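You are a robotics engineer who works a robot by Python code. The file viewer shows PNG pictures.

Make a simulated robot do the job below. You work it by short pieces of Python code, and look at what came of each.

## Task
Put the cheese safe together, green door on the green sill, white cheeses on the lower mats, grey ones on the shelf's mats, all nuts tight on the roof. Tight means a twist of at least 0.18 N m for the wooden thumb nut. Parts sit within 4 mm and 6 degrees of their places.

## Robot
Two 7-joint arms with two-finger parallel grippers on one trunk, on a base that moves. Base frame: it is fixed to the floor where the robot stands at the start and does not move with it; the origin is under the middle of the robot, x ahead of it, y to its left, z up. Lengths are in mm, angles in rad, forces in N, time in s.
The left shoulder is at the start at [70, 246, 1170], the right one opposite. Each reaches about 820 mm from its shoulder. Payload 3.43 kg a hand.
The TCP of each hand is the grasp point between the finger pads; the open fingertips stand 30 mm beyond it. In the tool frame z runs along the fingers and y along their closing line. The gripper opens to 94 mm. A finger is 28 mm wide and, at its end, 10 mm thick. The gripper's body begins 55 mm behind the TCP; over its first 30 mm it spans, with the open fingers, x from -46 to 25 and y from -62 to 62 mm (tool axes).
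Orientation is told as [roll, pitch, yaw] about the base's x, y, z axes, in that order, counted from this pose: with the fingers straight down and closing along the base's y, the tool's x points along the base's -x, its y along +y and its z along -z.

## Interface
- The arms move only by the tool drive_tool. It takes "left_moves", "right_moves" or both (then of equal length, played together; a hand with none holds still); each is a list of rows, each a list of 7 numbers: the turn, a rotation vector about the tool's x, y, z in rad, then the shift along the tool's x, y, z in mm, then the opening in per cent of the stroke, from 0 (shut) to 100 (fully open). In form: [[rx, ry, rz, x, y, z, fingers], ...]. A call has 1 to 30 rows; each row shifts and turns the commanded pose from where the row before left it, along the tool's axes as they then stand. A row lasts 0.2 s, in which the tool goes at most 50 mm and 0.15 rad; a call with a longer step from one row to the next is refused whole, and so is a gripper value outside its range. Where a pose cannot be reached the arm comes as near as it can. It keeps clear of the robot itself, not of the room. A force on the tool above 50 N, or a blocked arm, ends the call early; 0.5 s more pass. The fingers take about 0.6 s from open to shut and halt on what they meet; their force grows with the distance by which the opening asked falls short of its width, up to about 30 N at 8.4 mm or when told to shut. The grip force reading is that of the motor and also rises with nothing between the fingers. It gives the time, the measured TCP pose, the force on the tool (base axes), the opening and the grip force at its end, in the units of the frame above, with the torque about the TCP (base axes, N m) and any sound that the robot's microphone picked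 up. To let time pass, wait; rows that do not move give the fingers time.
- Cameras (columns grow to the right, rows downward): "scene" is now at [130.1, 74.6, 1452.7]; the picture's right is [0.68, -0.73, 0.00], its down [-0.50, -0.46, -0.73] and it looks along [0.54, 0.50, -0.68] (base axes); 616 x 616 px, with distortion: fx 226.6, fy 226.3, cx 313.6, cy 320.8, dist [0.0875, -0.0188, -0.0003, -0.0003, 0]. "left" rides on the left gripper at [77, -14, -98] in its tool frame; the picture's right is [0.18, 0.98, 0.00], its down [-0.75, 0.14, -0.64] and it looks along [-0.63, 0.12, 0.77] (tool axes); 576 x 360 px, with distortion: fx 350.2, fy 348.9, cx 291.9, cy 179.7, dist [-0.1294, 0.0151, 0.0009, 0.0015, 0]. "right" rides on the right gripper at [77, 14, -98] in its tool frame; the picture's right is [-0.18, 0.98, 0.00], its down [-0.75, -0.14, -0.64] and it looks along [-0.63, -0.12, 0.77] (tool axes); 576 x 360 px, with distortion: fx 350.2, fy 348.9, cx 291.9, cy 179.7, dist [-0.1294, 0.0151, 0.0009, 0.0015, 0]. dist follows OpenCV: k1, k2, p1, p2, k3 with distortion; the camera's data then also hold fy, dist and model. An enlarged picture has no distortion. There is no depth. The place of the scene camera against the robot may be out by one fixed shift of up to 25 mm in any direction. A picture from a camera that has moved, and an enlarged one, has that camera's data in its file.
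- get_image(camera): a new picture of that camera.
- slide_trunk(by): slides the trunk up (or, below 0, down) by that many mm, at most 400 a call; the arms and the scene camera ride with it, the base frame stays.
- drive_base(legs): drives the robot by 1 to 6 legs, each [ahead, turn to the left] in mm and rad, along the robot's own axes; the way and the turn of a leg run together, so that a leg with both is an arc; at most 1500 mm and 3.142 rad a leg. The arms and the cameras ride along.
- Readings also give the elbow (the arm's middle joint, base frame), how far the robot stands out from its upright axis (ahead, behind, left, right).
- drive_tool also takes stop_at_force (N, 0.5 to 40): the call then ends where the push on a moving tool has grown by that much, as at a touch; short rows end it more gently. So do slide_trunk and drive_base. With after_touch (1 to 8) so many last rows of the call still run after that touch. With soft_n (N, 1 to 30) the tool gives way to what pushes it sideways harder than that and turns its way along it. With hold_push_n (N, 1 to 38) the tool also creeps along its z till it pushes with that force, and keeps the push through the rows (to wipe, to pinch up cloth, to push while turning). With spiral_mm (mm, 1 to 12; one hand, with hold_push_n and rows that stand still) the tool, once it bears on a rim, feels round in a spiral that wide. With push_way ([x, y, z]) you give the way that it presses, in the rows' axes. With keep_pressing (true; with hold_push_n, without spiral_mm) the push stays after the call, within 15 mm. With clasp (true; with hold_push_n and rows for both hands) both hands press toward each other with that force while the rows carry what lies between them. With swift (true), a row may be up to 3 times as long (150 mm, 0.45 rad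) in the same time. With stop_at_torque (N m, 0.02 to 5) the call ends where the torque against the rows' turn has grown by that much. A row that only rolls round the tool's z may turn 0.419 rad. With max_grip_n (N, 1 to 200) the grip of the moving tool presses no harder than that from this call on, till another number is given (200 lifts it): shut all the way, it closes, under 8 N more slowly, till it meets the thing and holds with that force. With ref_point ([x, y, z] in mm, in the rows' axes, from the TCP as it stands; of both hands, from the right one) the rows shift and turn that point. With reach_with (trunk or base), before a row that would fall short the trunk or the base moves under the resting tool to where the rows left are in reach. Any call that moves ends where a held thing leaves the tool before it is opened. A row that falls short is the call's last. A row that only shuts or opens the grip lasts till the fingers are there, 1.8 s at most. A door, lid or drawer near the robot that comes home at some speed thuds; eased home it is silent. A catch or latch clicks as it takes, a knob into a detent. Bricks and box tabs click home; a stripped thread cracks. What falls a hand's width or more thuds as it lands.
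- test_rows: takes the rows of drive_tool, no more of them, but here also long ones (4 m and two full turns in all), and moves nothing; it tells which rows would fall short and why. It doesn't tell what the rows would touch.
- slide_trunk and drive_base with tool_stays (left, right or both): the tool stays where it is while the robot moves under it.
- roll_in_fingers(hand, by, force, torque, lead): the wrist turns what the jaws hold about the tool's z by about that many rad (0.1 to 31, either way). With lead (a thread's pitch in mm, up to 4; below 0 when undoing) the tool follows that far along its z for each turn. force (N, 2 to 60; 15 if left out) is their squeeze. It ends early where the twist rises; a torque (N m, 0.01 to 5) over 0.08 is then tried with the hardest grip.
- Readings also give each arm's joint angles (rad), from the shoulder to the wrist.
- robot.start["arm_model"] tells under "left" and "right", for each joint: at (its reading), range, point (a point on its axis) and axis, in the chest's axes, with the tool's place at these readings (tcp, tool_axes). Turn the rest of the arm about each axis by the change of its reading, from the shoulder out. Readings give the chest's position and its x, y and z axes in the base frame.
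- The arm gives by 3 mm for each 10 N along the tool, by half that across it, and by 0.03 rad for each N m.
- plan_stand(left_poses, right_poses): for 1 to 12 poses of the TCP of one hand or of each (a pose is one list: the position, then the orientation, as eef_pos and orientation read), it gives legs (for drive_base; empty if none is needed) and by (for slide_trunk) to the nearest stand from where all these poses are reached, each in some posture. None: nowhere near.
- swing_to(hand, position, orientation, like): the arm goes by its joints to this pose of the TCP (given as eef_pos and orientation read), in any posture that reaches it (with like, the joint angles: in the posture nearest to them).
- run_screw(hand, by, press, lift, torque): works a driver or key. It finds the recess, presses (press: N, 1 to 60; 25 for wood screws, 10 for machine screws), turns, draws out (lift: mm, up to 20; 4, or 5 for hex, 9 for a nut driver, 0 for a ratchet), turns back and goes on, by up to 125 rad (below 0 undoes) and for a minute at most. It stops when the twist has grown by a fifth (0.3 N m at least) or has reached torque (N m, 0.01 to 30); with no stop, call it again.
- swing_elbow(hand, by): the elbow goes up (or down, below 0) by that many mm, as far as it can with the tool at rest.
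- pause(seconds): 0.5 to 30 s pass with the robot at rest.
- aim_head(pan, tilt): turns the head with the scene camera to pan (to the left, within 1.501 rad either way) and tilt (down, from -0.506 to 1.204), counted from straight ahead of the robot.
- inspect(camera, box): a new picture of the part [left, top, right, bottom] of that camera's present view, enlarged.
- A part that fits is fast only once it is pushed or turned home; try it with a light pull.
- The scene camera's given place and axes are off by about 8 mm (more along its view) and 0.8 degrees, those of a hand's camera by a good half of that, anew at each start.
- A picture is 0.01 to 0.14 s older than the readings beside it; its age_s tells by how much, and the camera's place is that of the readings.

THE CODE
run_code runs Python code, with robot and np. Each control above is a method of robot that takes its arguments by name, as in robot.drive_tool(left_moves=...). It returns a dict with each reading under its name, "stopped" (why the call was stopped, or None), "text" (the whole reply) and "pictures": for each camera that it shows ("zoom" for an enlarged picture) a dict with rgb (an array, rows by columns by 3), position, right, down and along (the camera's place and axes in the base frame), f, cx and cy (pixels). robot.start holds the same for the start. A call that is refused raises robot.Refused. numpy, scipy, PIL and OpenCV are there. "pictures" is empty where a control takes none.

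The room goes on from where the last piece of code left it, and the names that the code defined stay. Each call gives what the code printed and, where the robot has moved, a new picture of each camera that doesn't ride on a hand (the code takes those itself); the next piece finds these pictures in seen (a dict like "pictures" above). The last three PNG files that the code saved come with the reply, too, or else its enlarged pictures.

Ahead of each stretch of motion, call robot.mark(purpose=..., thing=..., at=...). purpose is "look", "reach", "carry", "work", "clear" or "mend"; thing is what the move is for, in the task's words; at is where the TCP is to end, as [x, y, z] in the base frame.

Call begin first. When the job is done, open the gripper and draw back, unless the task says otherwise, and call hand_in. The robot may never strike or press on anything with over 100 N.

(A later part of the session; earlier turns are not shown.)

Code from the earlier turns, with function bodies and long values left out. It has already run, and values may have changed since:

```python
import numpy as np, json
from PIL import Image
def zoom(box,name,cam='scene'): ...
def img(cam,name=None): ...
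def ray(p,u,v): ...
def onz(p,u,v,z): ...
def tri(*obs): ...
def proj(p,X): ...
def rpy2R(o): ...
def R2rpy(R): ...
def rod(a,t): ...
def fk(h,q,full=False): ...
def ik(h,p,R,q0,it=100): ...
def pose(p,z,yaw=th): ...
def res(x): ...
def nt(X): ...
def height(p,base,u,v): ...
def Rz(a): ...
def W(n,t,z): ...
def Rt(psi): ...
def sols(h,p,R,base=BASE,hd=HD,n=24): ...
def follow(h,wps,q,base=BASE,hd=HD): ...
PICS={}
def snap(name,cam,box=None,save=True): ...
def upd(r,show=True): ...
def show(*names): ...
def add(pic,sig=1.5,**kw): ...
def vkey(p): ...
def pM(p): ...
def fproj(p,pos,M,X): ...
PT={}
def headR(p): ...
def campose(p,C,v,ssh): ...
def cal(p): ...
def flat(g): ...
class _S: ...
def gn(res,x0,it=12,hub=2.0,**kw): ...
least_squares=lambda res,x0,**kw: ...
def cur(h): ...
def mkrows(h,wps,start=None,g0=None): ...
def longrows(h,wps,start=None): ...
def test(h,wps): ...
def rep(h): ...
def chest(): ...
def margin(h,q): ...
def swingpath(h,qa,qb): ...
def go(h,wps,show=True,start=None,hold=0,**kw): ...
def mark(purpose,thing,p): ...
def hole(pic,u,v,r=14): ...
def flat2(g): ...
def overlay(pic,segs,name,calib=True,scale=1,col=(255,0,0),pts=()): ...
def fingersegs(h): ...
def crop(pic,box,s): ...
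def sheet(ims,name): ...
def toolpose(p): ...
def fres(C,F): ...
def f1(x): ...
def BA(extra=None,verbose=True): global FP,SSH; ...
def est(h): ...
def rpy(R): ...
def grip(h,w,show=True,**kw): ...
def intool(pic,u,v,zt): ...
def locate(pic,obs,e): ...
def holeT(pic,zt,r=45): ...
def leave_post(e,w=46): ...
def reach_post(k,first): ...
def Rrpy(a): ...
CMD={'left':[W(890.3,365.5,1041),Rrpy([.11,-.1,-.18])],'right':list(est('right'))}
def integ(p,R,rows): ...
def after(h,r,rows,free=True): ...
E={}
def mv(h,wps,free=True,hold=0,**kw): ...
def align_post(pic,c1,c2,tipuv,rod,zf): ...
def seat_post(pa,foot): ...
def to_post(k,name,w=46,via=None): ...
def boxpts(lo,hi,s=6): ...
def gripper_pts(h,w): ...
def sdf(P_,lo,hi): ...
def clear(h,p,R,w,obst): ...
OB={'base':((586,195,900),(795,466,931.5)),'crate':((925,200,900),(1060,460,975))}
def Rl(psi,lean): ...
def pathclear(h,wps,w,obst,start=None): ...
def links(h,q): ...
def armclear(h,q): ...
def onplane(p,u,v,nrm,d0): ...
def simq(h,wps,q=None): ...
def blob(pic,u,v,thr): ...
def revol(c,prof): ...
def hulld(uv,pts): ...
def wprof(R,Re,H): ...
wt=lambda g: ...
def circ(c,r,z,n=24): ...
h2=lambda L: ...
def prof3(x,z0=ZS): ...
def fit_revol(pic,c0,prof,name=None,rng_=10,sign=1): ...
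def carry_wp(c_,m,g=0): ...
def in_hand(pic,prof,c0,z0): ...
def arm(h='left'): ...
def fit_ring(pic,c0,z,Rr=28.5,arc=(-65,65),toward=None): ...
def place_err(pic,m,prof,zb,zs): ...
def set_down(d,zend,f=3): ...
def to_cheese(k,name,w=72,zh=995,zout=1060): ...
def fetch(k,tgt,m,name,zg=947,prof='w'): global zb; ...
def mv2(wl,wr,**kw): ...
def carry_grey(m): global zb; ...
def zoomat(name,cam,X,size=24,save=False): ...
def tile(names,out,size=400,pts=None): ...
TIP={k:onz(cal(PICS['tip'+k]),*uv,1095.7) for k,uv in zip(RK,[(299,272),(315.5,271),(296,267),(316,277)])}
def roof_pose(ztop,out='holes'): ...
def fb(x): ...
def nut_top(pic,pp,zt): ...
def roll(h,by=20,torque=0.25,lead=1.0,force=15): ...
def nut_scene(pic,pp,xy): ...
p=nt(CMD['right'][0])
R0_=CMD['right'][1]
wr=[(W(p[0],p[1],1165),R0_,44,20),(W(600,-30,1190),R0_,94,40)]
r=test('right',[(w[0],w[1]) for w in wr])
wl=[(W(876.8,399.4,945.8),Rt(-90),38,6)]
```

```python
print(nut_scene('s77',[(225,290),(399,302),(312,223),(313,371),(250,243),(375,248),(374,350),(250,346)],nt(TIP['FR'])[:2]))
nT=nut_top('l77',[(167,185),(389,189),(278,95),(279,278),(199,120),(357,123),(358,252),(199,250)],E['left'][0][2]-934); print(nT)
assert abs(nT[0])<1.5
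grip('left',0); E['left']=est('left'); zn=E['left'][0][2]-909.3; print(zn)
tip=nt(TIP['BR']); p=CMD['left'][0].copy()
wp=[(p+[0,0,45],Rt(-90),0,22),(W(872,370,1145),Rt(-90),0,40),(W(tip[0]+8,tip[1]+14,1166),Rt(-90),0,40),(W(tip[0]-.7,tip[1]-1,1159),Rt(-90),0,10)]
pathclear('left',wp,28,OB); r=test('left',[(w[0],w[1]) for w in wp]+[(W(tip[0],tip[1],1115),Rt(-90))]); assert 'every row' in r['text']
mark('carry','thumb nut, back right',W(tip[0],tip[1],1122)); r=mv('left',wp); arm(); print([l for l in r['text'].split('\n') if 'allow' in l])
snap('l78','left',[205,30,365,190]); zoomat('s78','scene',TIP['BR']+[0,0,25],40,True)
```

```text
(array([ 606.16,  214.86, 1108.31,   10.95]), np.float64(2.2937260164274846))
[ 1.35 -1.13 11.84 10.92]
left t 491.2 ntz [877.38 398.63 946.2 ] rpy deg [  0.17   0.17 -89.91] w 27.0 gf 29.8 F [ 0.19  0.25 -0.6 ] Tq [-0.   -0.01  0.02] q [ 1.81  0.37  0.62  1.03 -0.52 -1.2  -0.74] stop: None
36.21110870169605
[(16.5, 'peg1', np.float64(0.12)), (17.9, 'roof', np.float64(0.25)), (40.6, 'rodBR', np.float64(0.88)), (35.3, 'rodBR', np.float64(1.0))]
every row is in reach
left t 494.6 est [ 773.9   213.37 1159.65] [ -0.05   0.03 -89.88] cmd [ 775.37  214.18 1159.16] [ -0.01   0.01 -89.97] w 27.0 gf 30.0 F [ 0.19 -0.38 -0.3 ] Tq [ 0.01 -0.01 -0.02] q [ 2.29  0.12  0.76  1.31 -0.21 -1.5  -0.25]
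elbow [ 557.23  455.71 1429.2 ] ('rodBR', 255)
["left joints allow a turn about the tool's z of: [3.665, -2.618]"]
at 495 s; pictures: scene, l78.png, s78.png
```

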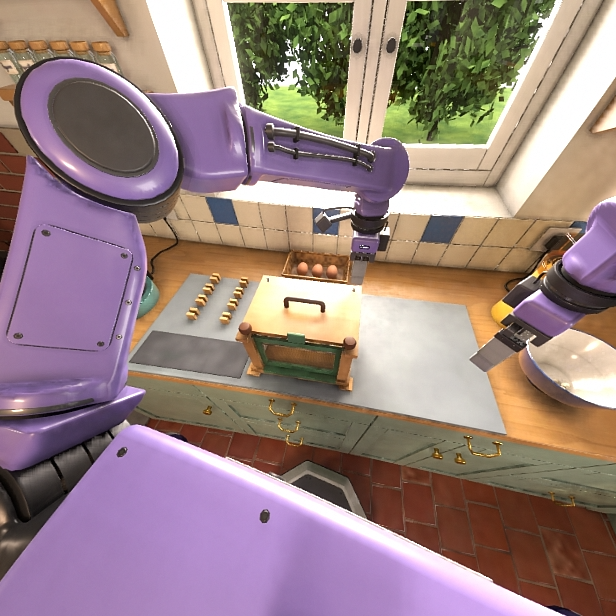

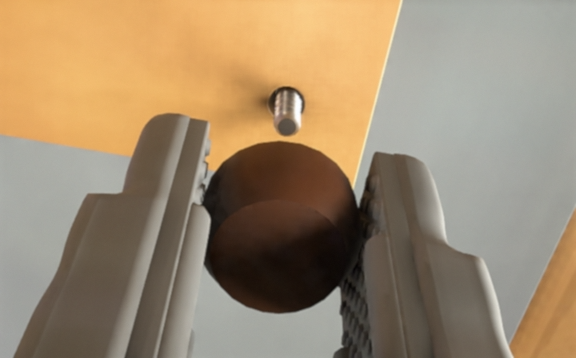

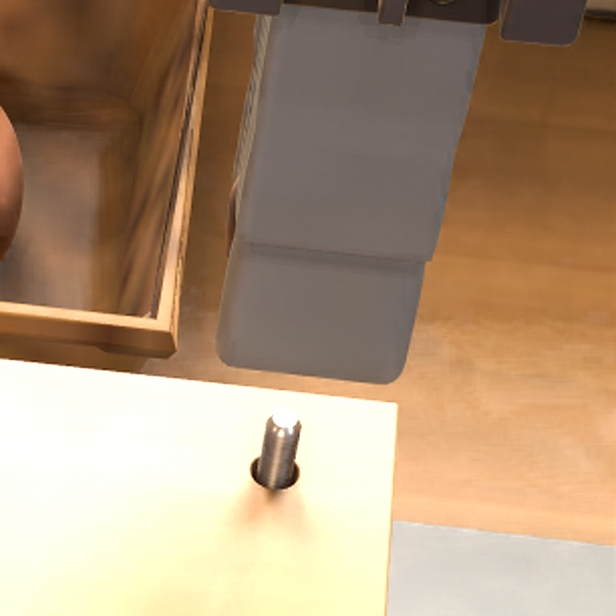

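```python
nT=nut_top('l78',[(208,254),(346,257),(277,200),(278,312),(229,217),(326,219),(326,296),(229,294)],zn-24.6); print('nut',nT)
zt=E['left'][0][2]-1095.7; tT=intool('l78',287,127,zt); print('tip',tT,'by scene',nt(onz(cal(PICS['s78']),284,418,1095.7)))
d=E['left'][1]@np.array([tT[0]-nT[0],tT[1]-nT[1],0]); print(nt(d))
p=CMD['left'][0]+d*.8; Rd=Rt(-90)
mark('work','thumb nut, back right',[p[0],p[1],1119])
r=mv('left',[([p[0],p[1],1140],Rd,0,5)],free=False)
snap('l79','left',[205,30,365,190])
```

```text
nut [ 0.83 -0.06 11.81 10.9 ]
tip [-0.28  0.89 63.95] by scene [ 776.63  215.05 1095.7 ]
[ 0.96 -1.11 -0.  ]
left t 495.9 est [ 777.3   213.92 1140.94] [ -0.08  -0.01 -89.86] cmd [ 776.13  213.3  1140.  ] [  0.   0. -90.] w 27.0 gf 30.3 F [ 0.95 -1.26 -0.3 ] Tq [0.07 0.01 0.01] q [ 2.27  0.12  0.74  1.32 -0.24 -1.46 -0.27]
at 496 s; pictures: scene, l79.png
```

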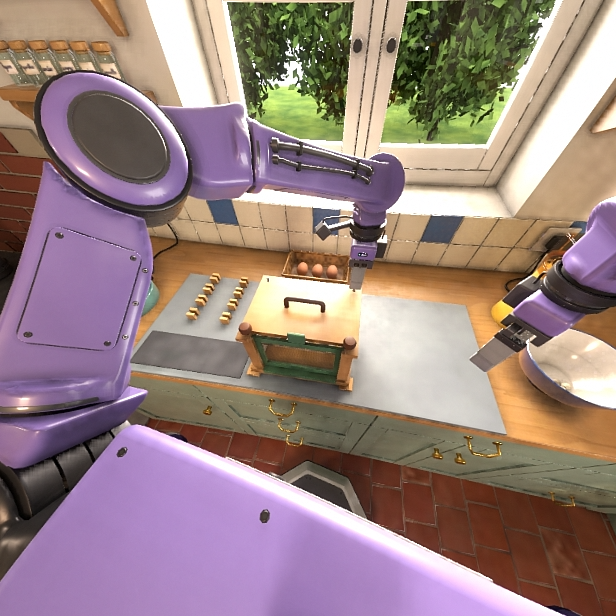

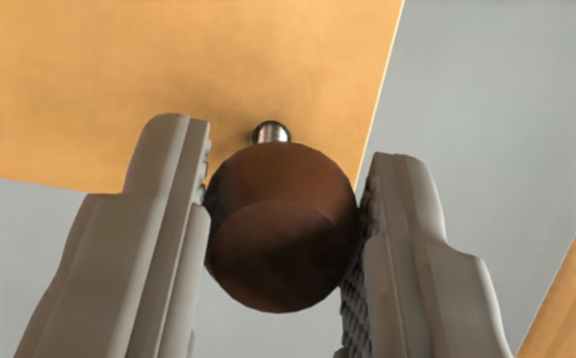

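```python
zt=E['left'][0][2]-1083.3; hT=intool('l79',271.5,135,zt); print(hT)
d=E['left'][1]@np.array([hT[0]-nT[0],hT[1]-nT[1],0]); print(nt(d))
p=CMD['left'][0]+d*.7
r=mv('left',[([p[0],p[1],1136],Rd,0,2),([p[0],p[1],1127],Rd,0,2),([p[0],p[1],1117],Rd,0,1.5)],free=False,stop_at_force=3)
print('hub bottom',E['left'][0][2]-zn)
snap('l80','left',[205,30,365,190])
```

```text
[ 0.25 -2.37 57.64]
[-2.31 -0.59  0.  ]
left t 498.9 est [ 774.93  212.52 1123.47] [  0.06   0.03 -89.91] cmd [ 774.52  212.89 1123.5 ] [  0.   0. -90.] w 27.0 gf 30.0 F [ 3.23 -0.76 -2.1 ] Tq [-0.02 -0.07 -0.05] q [ 2.25  0.12  0.75  1.34 -0.28 -1.41 -0.26]
   ["stopped in row 13 (left hand): the force on the tool changed by as much as was asked; the commanded pose now lies on the row's line, as far along as the tool got"]
hub bottom 1087.2608369017175
at 499 s; pictures: scene, l80.png
```

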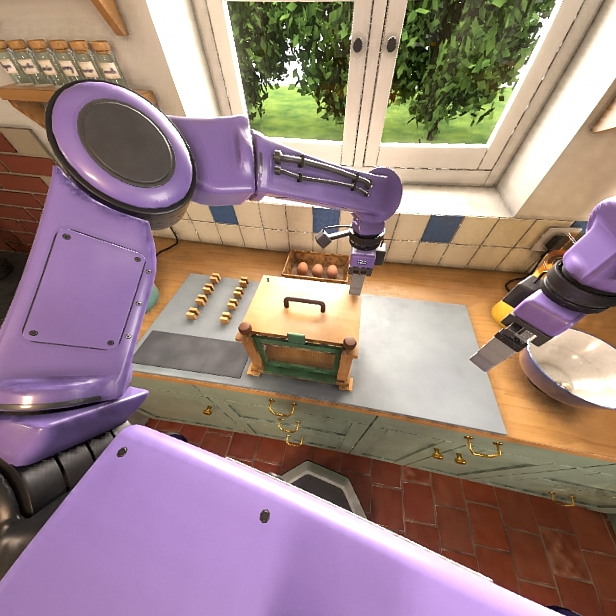

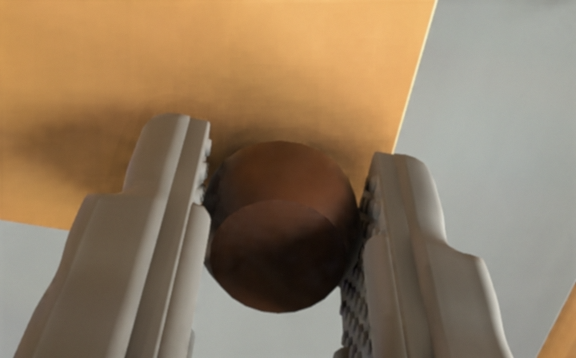

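```python
mv('left',[(CMD['left'][0]+W(0.8,0.7,-0.6),Rd,0,2)],free=False)
r=roll('left',by=31)
snap('l81','left',[205,30,365,190]); zoomat('s81','scene',TIP['BR']+[0,0,10],40,True)
```

```text
left t 499.4 est [ 774.92  212.52 1123.47] [  0.05   0.03 -89.91] cmd [ 775.32  213.59 1122.9 ] [  0.   0. -90.] w 27.0 gf 30.3 F [0.25 1.39 0.  ] Tq [ 0.02 -0.04 -0.02] q [ 2.24  0.12  0.75  1.34 -0.28 -1.41 -0.26]
['t: 559.0', 'fingers rolled: 19.024', 'strokes: 7']
left est [ 775.71  214.7  1121.63] [-0.21 -0.77 79.8 ] w 42.3 F [-1.08  0.57  0.7 ] Tq [0.0, 0.01, 0.03] q [1.62, 0.354, 1.677, 1.344, -0.838, -2.117, -3.012]
at 559 s; pictures: scene, l81.png, s81.png
```

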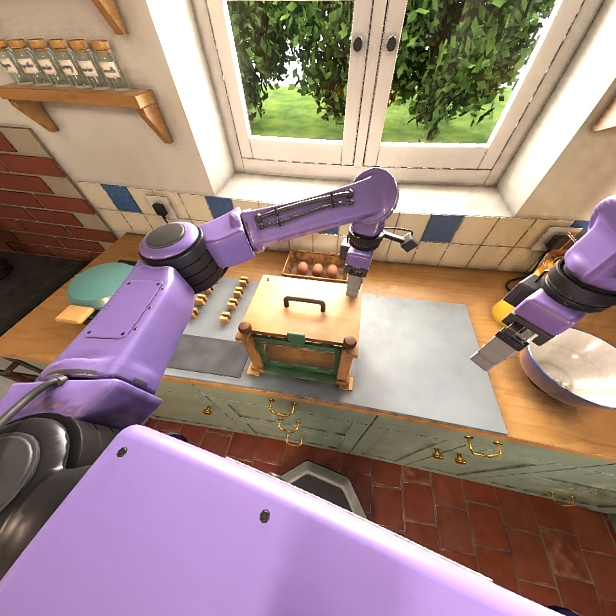

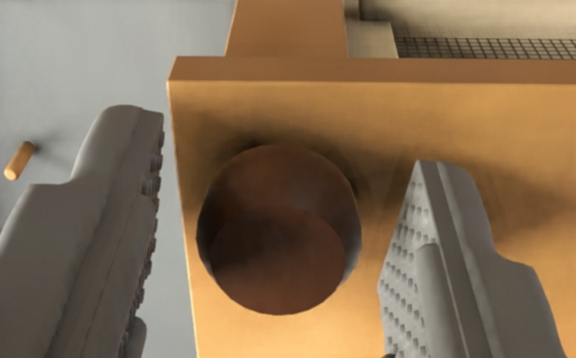

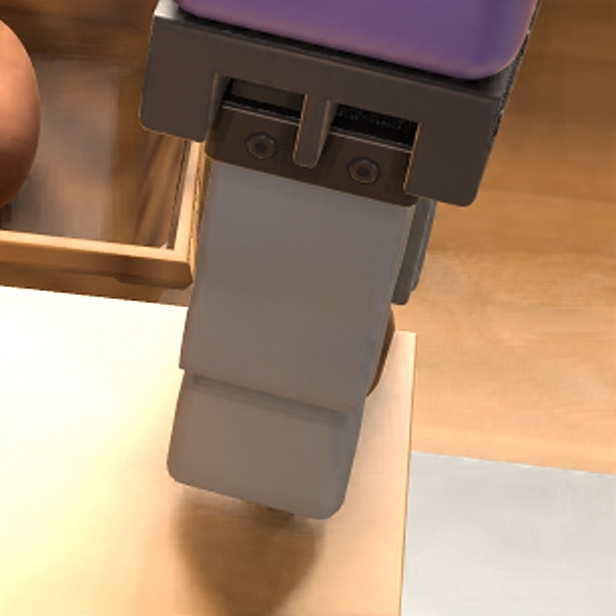

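```python
q=arm()
if armclear('left',q)[1]>120:
    r=roll('left',by=16); arm()
    snap('l82','left',[205,30,365,190]); zoomat('s82','scene',TIP['BR']+[0,0,10],40,True)
```

```text
elbow [ 611.34  505.26 1268.9 ] ('rodFL', 164)
['t: 602.8', 'fingers rolled: 8.447', 'strokes: 5', 'stopped: the twist at the wrist rose to the torque asked for']
left est [ 774.19  213.35 1119.64] [ -0.55  -0.49 132.55] w 42.0 F [ 0.13 -0.57 -0.7 ] Tq [0.0, 0.01, -0.01] q [1.972, 0.3, 1.171, 1.34, -0.616, -1.705, -2.361]
elbow [ 594.62  494.28 1353.2 ] ('rodBR', 215)
at 603 s; pictures: scene, l82.png, s82.png
```

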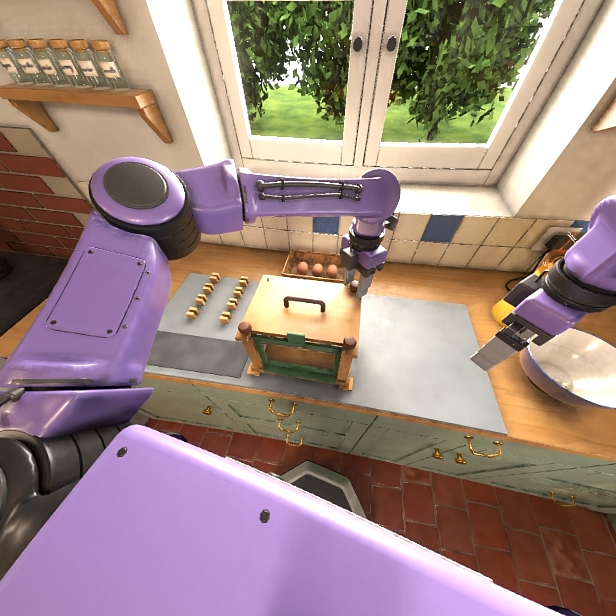

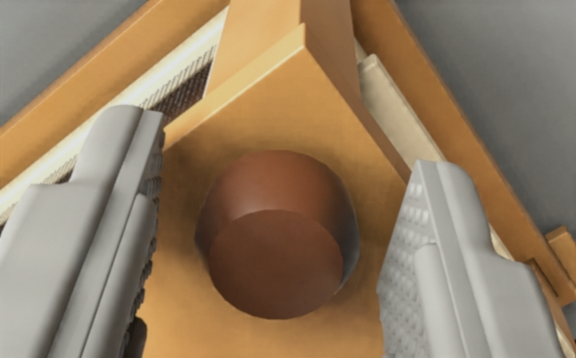

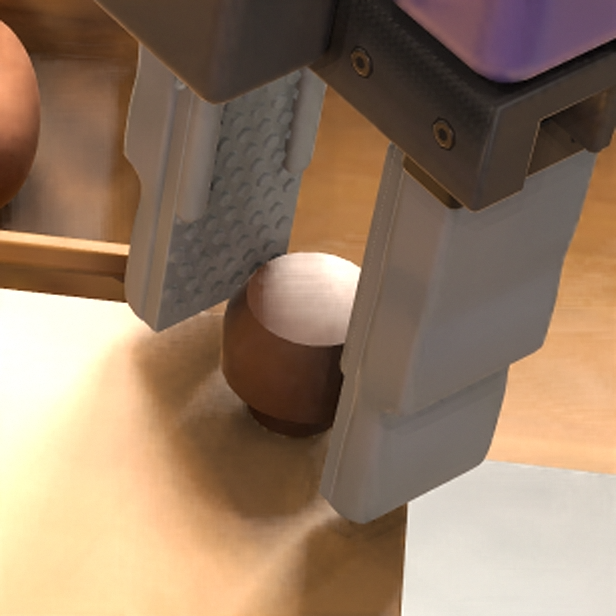

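```python
OB['rodBR']=((762,201,1083),(790,229,1108))
n3=nt(PT['n3']); p=nt(CMD['left'][0]); R0_=CMD['left'][1]
wl=[(W(p[0],p[1],1162),R0_,42,20),(W(868,450,1160),Rt(-150),40,40),(W(n3[0]-2,n3[1]-3,1070),Rt(-135),38,35),(W(n3[0]-1,n3[1]-.5,988),Rt(-135),38,25)]
pathclear('left',wl+[(W(n3[0],n3[1],944),Rt(-135))],42,OB); q=simq('left',wl+[(W(n3[0],n3[1],944),Rt(-135))])
r=test('left',[(w[0],w[1]) for w in wl]+[(W(n3[0],n3[1],944),Rt(-135))]); assert 'every row' in r['text']
assert armclear('left',q)[1]>95
mark('reach','last thumb nut',W(n3[0],n3[1],945.5)); mv('left',wl); arm()
snap('l83','left',[226,30,336,130]); zoomat('s83','scene',TIP['BR']+[0,0,10],30,True)
```

```text
[(0.2, 'rodBR', np.float64(0.12)), (23.4, 'rodBR', np.float64(0.12)), (51.1, 'roof', np.float64(0.38)), (27.7, 'crate', np.float64(1.0)), (22.0, 'crate', np.float64(1.0))]
0.0 [ 2.03  0.29  1.19  1.3  -0.52 -1.8  -2.34] elbow [ 589.  491. 1369.] ('rodFL', 243)
0.0 [ 2.16  0.61  0.82  1.17 -0.44 -1.74 -1.58] elbow [ 563.  588. 1374.] ('rodBL', 266)
0.0 [ 2.04  0.67  0.74  1.16 -0.56 -1.52 -1.5 ] elbow [ 570.  604. 1340.] ('rodBL', 197)
0.0 [ 1.88  0.65  0.74  1.12 -0.65 -1.35 -1.57] elbow [ 583.  597. 1304.] ('rodBL', 136)
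0.0 [ 1.78  0.62  0.75  1.06 -0.67 -1.26 -1.62] elbow [ 591.  589. 1280.] ('rodBL', 110)
every row is in reach
left t 607.3 est [876.32 498.23 987.4 ] [  -0.06   -0.2  -135.1 ] cmd [877.5  498.25 987.7 ] [  -0.03   -0.1  -135.05] w 38.4 gf 0.0 F [-0.06 -0.51  0.4 ] Tq [-0.01  0.01 -0.05] q [ 1.89  0.65  0.72  1.13 -0.64 -1.34 -1.58]
elbow [ 579.82  595.53 1307.3 ] ('rodBL', 135)
at 607 s; pictures: scene, l83.png, s83.png
```

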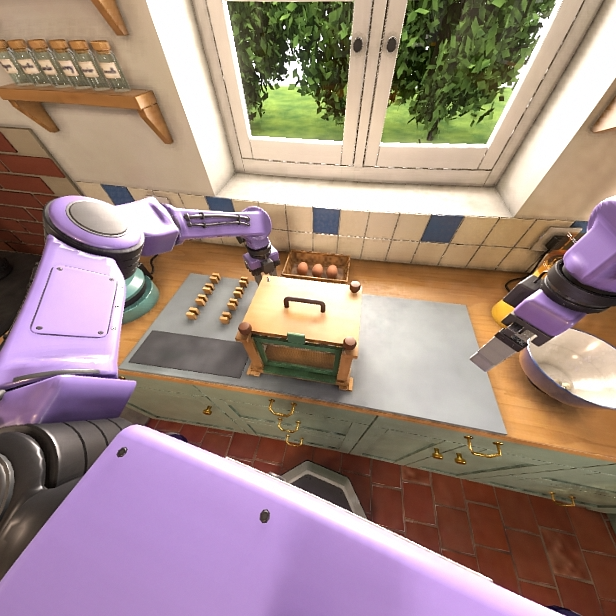

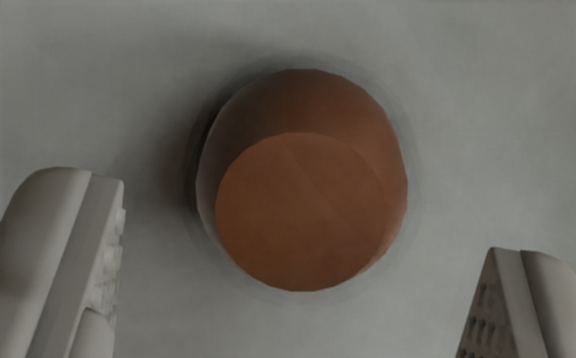

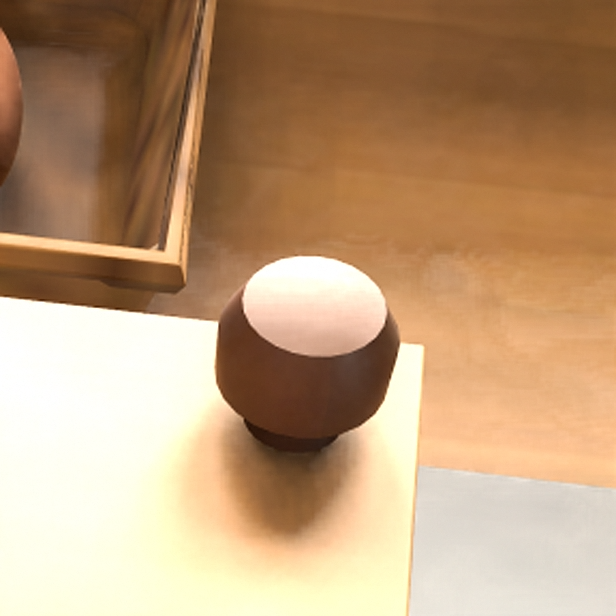

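```python
print(nut_scene('s83',[(243,301),(386,311),(314,256),(316,357),(264,268),(366,273),(365,344),(264,339)],nt(TIP['BR'])[:2]))
nT=nut_top('l83',[(216,208),(386,213),(301,132),(302,291),(241,153),(361,156),(361,268),(242,266)],E['left'][0][2]-934); print(nT)
d=E['left'][1]@np.array([nT[0],nT[1],0]); tgt=E['left'][0]+d; print(nt(tgt))
p=(tgt+CMD['left'][0]+d)/2
mv('left',[([p[0],p[1],945.6],Rt(-135),38,11)])
snap('l84','left',[200,90,360,190])
```

```text
(array([ 776.5 ,  214.71, 1106.72,   10.97]), np.float64(2.2618538385287863))
[ 2.29  0.72 53.73 10.88]
[878.45 499.33 987.39]
left t 608.6 est [879.58 498.3  945.25] [   0.04    0.1  -134.98] cmd [879.22 499.   945.48] [   0.01    0.03 -134.99] w 38.4 gf 0.1 F [-0.    0.32 -0.2 ] Tq [ 0.   -0.03 -0.04] q [ 1.77  0.63  0.76  1.07 -0.69 -1.27 -1.61]
at 609 s; pictures: scene, l84.png
```

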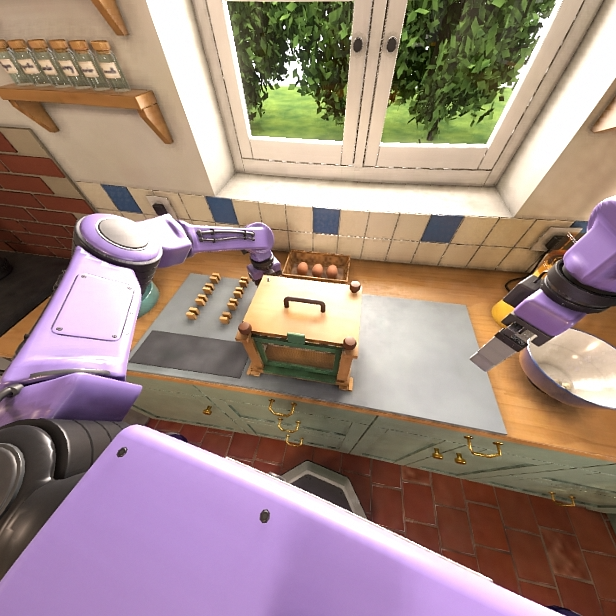

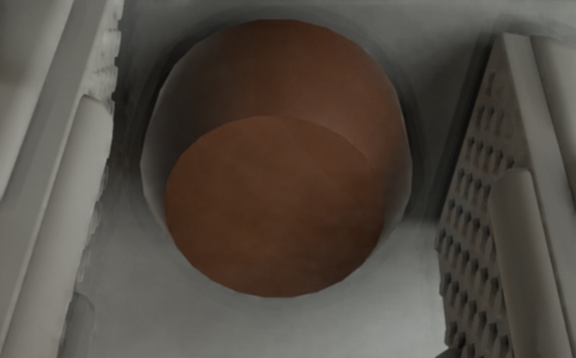

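```python
nT=nut_top('l84',[(165,204),(385,208),(275,115),(275,297),(197,141),(354,143),(354,271),(196,269)],E['left'][0][2]-934); print(nT)
assert abs(nT[0])<1.5
grip('left',0); E['left']=est('left'); zn=E['left'][0][2]-909.3; print(zn)
tip=nt(TIP['BL']); p=CMD['left'][0].copy()
wp=[(p+[0,0,45],Rt(-135),0,22),(W(872,494,1145),Rt(-115),0,40),(W(tip[0]+10,tip[1]+6,1166),Rt(-90),0,35),(W(tip[0]-.7,tip[1]-1,1159),Rt(-90),0,8)]
pathclear('left',wp,28,OB); r=test('left',[(w[0],w[1]) for w in wp]+[(W(tip[0],tip[1],1115),Rt(-90))]); assert 'every row' in r['text']
mark('carry','thumb nut, back left',W(tip[0],tip[1],1122)); r=mv('left',wp); arm()
snap('l85','left',[205,30,365,190])
```

```text
[-0.5  -1.08 11.1  10.93]
left t 609.1 ntz [878.34 498.12 945.1 ] rpy deg [   0.      0.11 -135.  ] w 26.1 gf 30.3 F [-0.19  0.38  0.2 ] Tq [-0.   -0.04 -0.02] q [ 1.77  0.63  0.76  1.06 -0.69 -1.27 -1.61] stop: None
35.55186224203135
[(28.9, 'peg0', np.float64(0.12)), (30.7, 'roof', np.float64(0.25)), (35.5, 'rodBL', np.float64(0.75)), (35.1, 'rodBL', np.float64(1.0))]
every row is in reach
left t 612.3 est [ 773.36  444.67 1158.42] [  0.07  -0.11 -89.69] cmd [ 774.66  444.54 1158.85] [  0.02  -0.03 -89.92] w 26.1 gf 29.7 F [-0.47  0.16 -0.4 ] Tq [-0.02  0.01  0.01] q [ 2.54  0.69  0.52  1.68 -0.44 -1.51 -0.48]
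elbow [ 498.78  624.06 1431.6 ] ('rodBL', 254)
at 612 s; pictures: scene, l85.png
```

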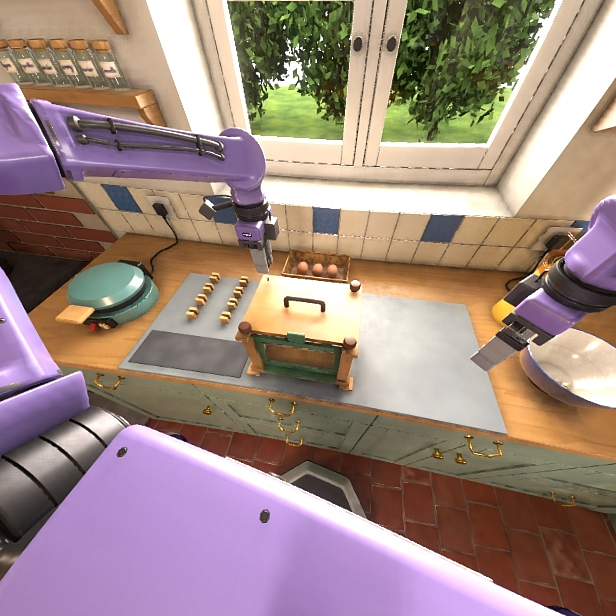

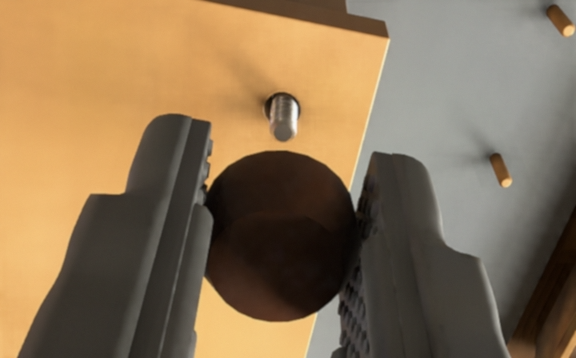

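```python
zt=E['left'][0][2]-1095.7; tT=intool('l85',282,132,zt); print('tip',tT)
d=E['left'][1]@np.array([tT[0]+.5,tT[1],0]); p=E['left'][0]+d; print(nt(p))
mark('work','thumb nut, back left',[p[0],p[1],1119])
r=mv('left',[([p[0],p[1],1140],Rd,0,5)],free=False)
snap('l86','left',[205,30,365,190])
```

```text
tip [-1.04 -0.04 62.72]
[ 773.32  444.13 1158.42]
left t 613.6 est [ 772.85  443.87 1140.62] [  0.02  -0.15 -89.73] cmd [ 773.32  444.13 1140.  ] [  0.   0. -90.] w 26.1 gf 29.9 F [0.54 0.03 0.  ] Tq [ 0.01 -0.    0.  ] q [ 2.52  0.69  0.51  1.7  -0.47 -1.46 -0.48]
at 614 s; pictures: scene, l86.png
```

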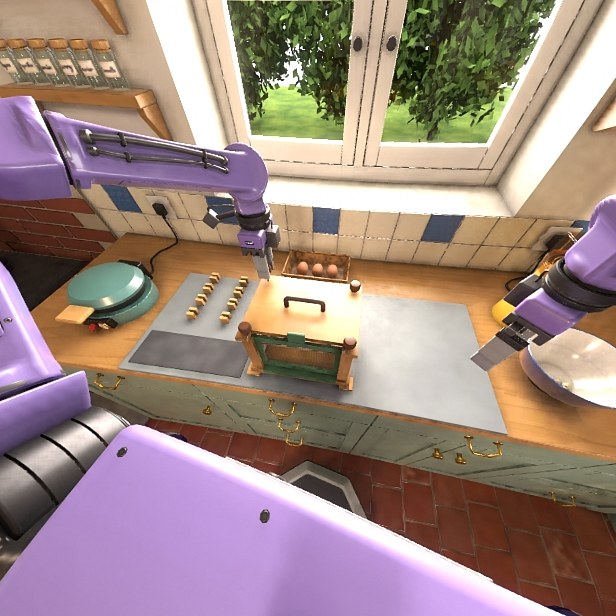

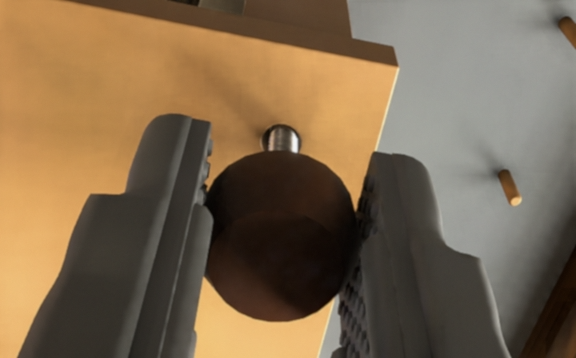

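```python
print(E['left'][0], CMD['left'][0], zn)
print(intool('l86',281.5,139,E['left'][0][2]-1083.3))
snap('l87','left',[200,60,380,220])
```

```text
[ 593.23  665.13 1140.62] [ 593.6   665.53 1140.  ] 35.55186224203135
[-0.09 -0.2  57.32]
at 614 s; pictures: l87.png
```

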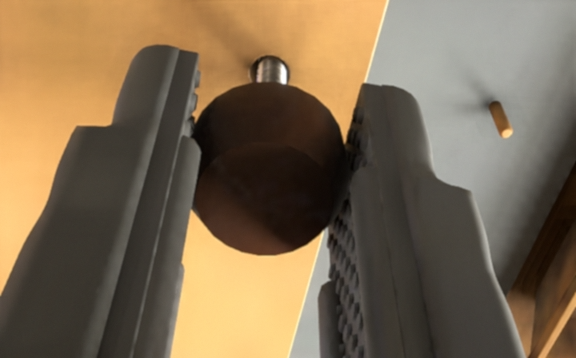

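```python
p=CMD['left'][0].copy()
r=mv('left',[([p[0],p[1],1127],Rd,0,2),([p[0],p[1],1117],Rd,0,1.5)],free=False,stop_at_force=3)
print('hub bottom',E['left'][0][2]-zn, r['stopped'])
snap('l88','left')
```

```text
left t 616.5 est [ 773.6   445.3  1122.58] [ -0.08  -0.15 -89.73] cmd [ 773.32  444.13 1122.57] [  0.   0. -90.] w 26.0 gf 30.0 F [-0.38  0.44 -0.9 ] Tq [-0.03  0.02 -0.03] q [ 2.49  0.69  0.5   1.71 -0.51 -1.42 -0.5 ]
   ["stopped in row 12 (left hand): the force on the tool changed by as much as was asked; the commanded pose now lies on the row's line, as far along as the tool got"]
hub bottom 1087.0272417333279 stopped in row 12 (left hand): the force on the tool changed by as much as was asked; the commanded pose now lies on the row's line, as far along as the tool got
at 617 s; pictures: scene, l88.png
```

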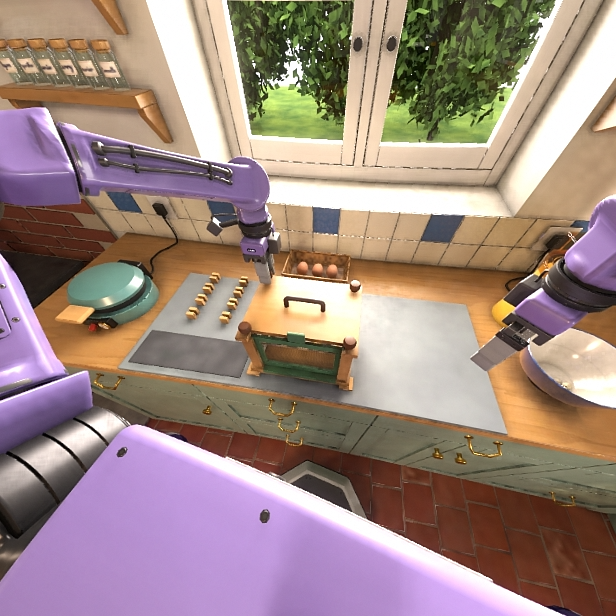

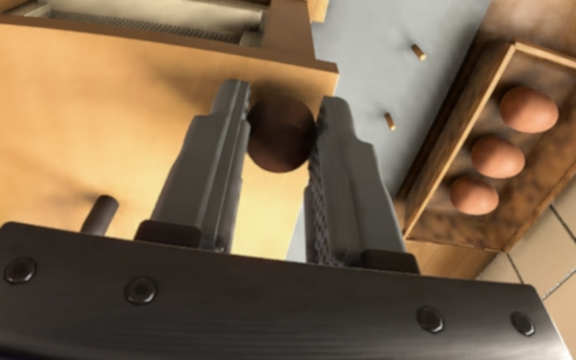

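```python
r=roll('left',by=31)
print(arm('left'))
snap('l89','left')
```

```text
['t: 683.1', 'fingers rolled: 21.293', 'strokes: 8']
left est [ 773.84  444.24 1121.11] [ -0.7   -0.29 129.53] w 41.0 F [ 0.7  -0.44 -0.4 ] Tq [0.03, -0.03, 0.01] q [2.45, 0.738, 0.567, 1.714, -0.569, -1.457, -2.892]
elbow [ 512.6   633.91 1409.7 ] ('rodBL', 215)
[ 2.45  0.74  0.57  1.71 -0.57 -1.46 -2.89]
at 683 s; pictures: scene, l89.png
```

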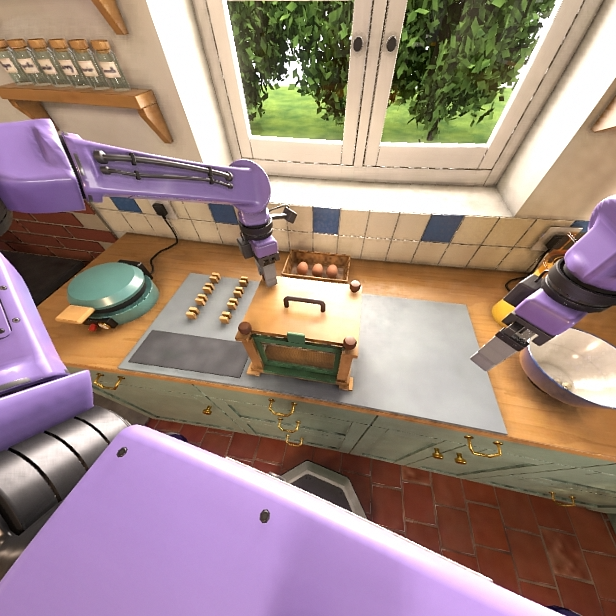

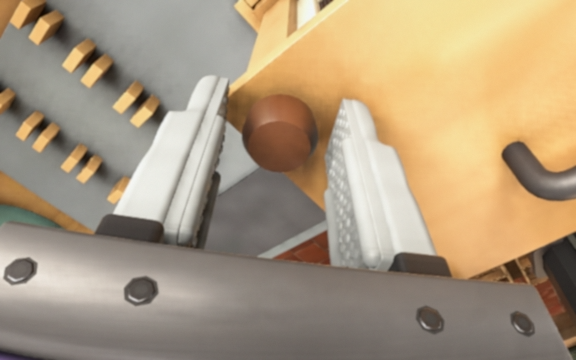

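```python
r=roll('left',by=16)
print(arm('left'))
snap('l90','left')
```

```text
['t: 715.9', 'fingers rolled: 5.009', 'strokes: 4', 'stopped: the twist at the wrist rose to the torque asked for']
left est [ 774.21  444.2  1118.24] [  -0.32    0.38 -162.19] w 40.9 F [-0.03 -0.73 -0.4 ] Tq [0.05, -0.03, 0.01] q [2.578, 0.51, 0.3, 1.714, -0.353, -1.244, -1.937]
elbow [ 502.92  582.96 1452.  ] ('rodBL', 213)
[ 2.58  0.51  0.3   1.71 -0.35 -1.24 -1.94]
at 716 s; pictures: scene, l90.png
```

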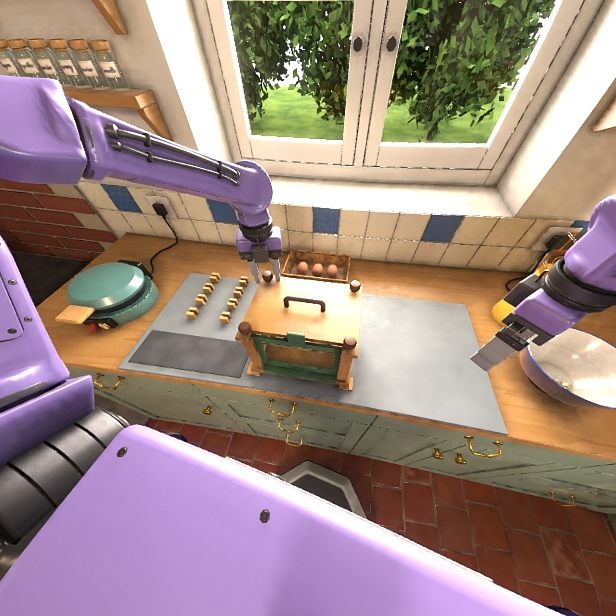

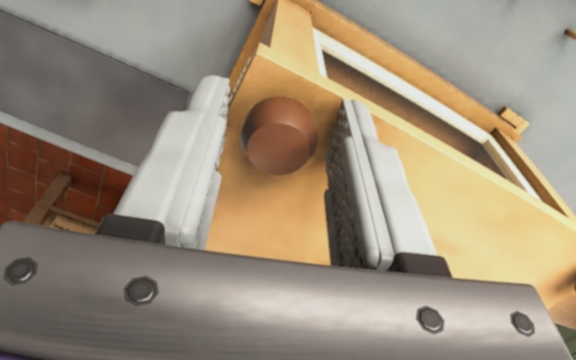

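```python
p,R=CMD['left']
print(p, nt(p))
print([o[0] if isinstance(o,(list,tuple)) else o for o in OB])
print(test('left',[([p[0],p[1],1165],R),(W(660,600,1195),R)]))
```

```text
[ 594.42  665.86 1118.24] [ 774.21  444.2  1118.24]
['base', 'crate', 'postFL', 'rodFL', 'postFR', 'rodFR', 'postBL', 'rodBL', 'postBR', 'rodBR', 'peg0', 'peg1', 'peg2', 'peg3', 'pan_door', 'pan_dtab', 'waffle', 'pan_L', 'pan_R', 'pan_B', 'ledgeL', 'ledgeR', 'shelf', 'shandle', 'roof', 'rhandle', 'bowl']
every row is in reach
{'stopped': None, 'text': 'every row is in reach', 'every row is in reach': '', 'pictures': {}}
at 716 s; pictures: scene
```

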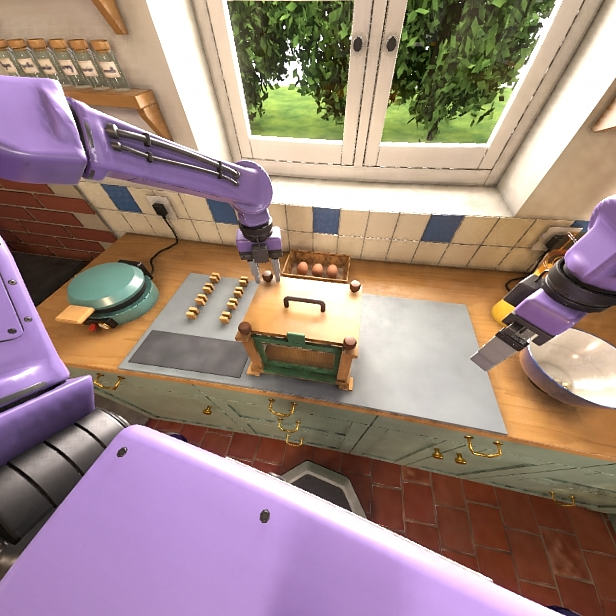

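```python
zoomat('s91','scene',W(775.8,445.5,1097),50,True)
zoomat('s92','scene',W(*TIP['BR'][:2],1097),50,True)
c=cal(PICS['s91'])
print(proj(c,np.array([W(775.8,445.5,z) for z in (1083.4,1107.5,1111)])))
c=cal(PICS['s92'])
print(proj(c,np.array([W(*TIP['BR'][:2],z) for z in (1083.4,1107.5,1111)])))
pathclear('left',[([p[0],p[1],1165],R),(W(660,600,1195),R)],60,OB)
```

```text
[[321.02 357.34]
 [302.19 272.71]
 [299.35 259.96]]
[[315.76 357.98]
 [288.5  277.27]
 [284.37 265.07]]
[(10.2, 'roof', np.float64(0.12)), (43.4, 'rodBL', np.float64(0.12))]
at 716 s; pictures: s91.png, s92.png
```

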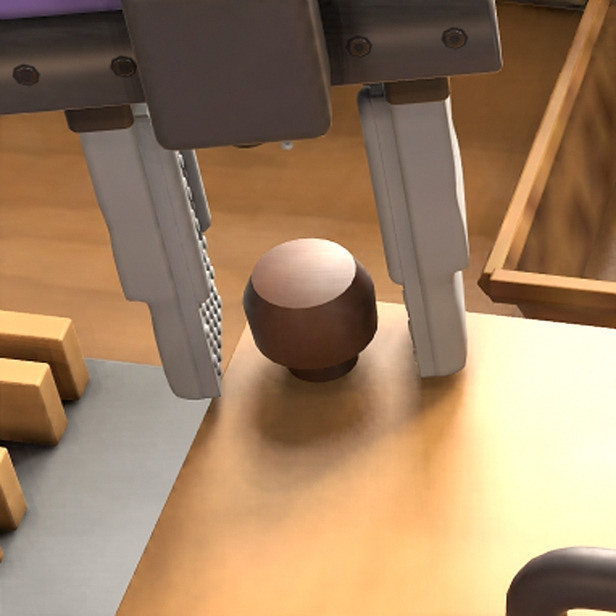

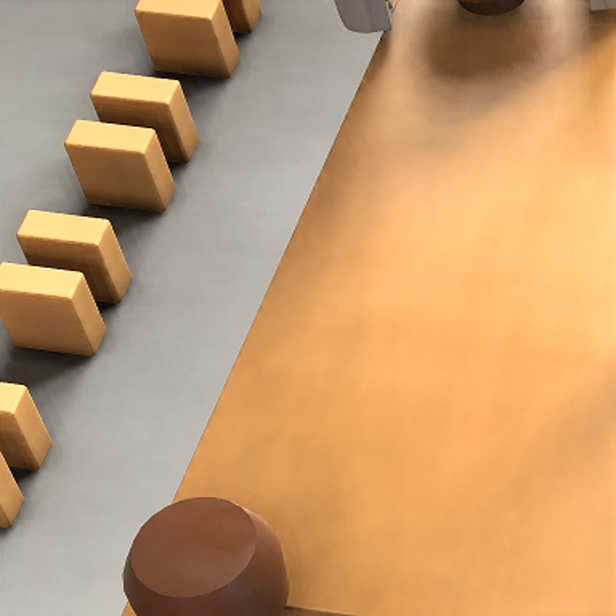

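```python
p,R=CMD['left']; p=p.copy()
end=W(660,600,1195)
mark('clear','thumb nut, back left',end)
r=mv('left',[([p[0],p[1],1165],R,55,16),(end,R,94,35)])
print(arm('left'))
snap('f1','scene',[220,250,390,410])
snap('f2','left')
snap('f3','right')
```

```text
left t 718.4 est [ 661.65  599.22 1196.93] [  -0.18    0.56 -162.4 ] cmd [ 660.83  599.61 1195.97] [  -0.25    0.47 -162.3 ] w 93.6 gf 0.1 F [ 0.66 -0.85  1.4 ] Tq [-0.    0.03  0.02] q [ 2.98  1.59  0.58  2.03 -0.38 -2.56 -1.17]
elbow [ 393.4   757.13 1256.8 ] ('rodFL', 304)
[ 2.98  1.59  0.58  2.03 -0.38 -2.56 -1.17]
at 718 s; pictures: scene, f1.png, f2.png, f3.png
```

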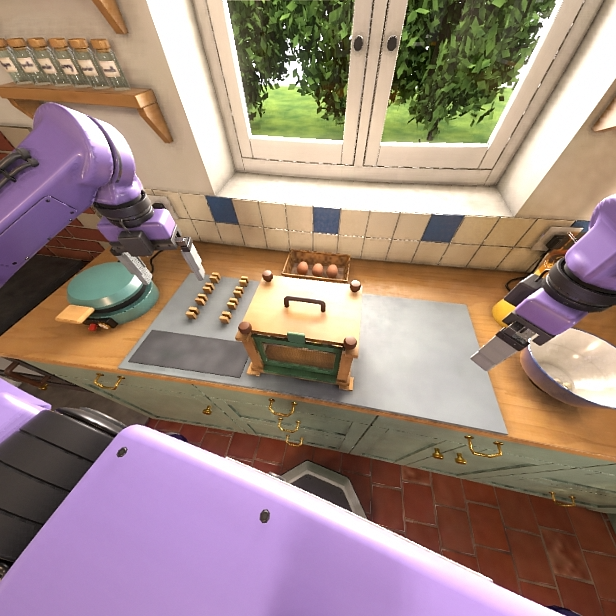

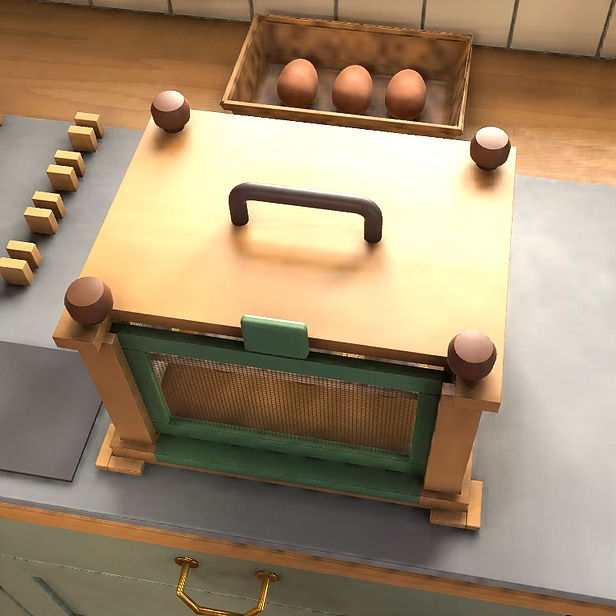

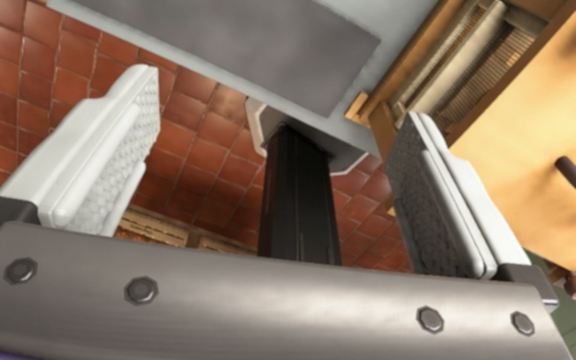

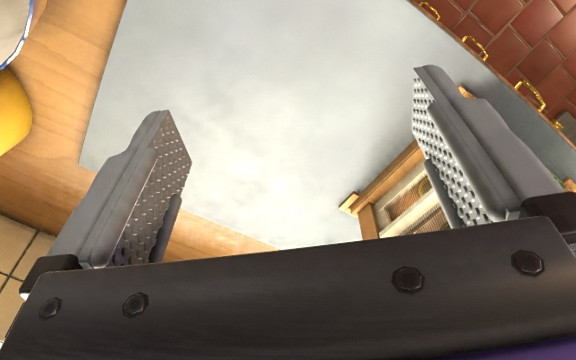

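```python
snap('f4','scene',[30,220,290,420])
snap('f5','scene',[330,220,616,460])
a=robot.start['pictures']['scene']['rgb']
Image.fromarray(a).save('f6.png')
```

```text
at 718 s; pictures: f4.png, f5.png, f6.png
```

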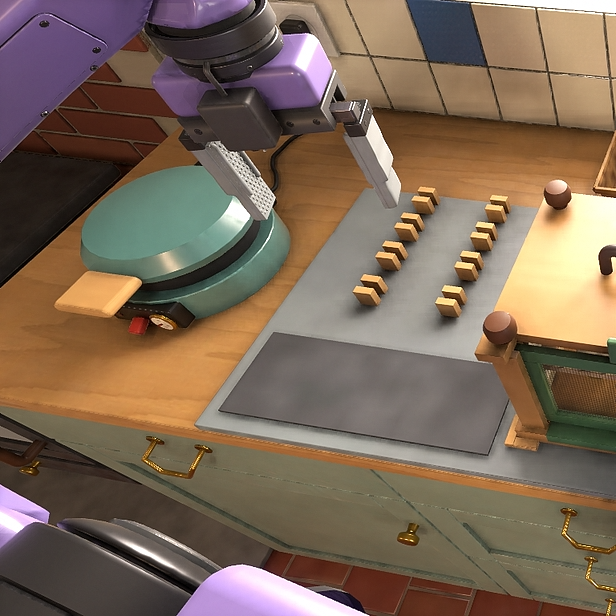

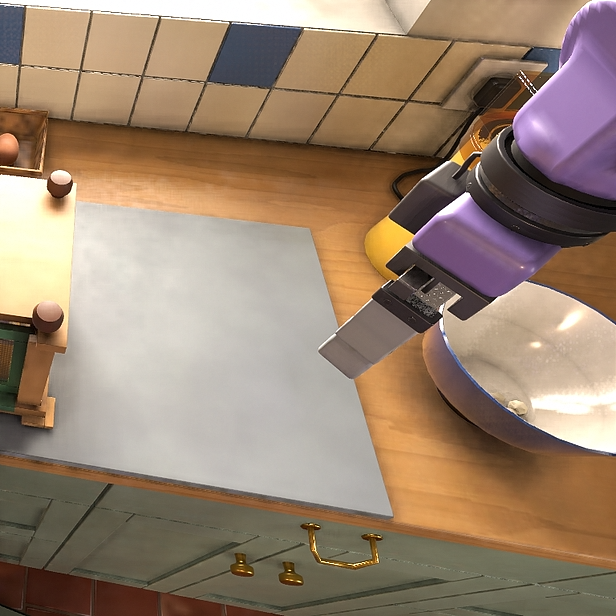

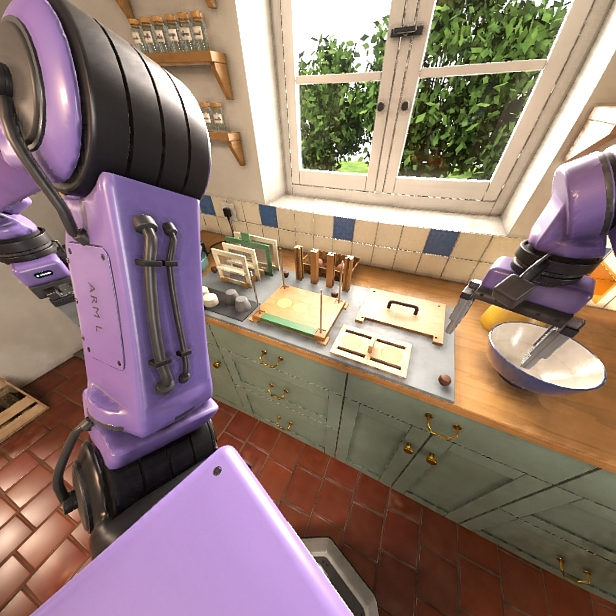

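Request:
hand_in()

```text
Handed in.
```

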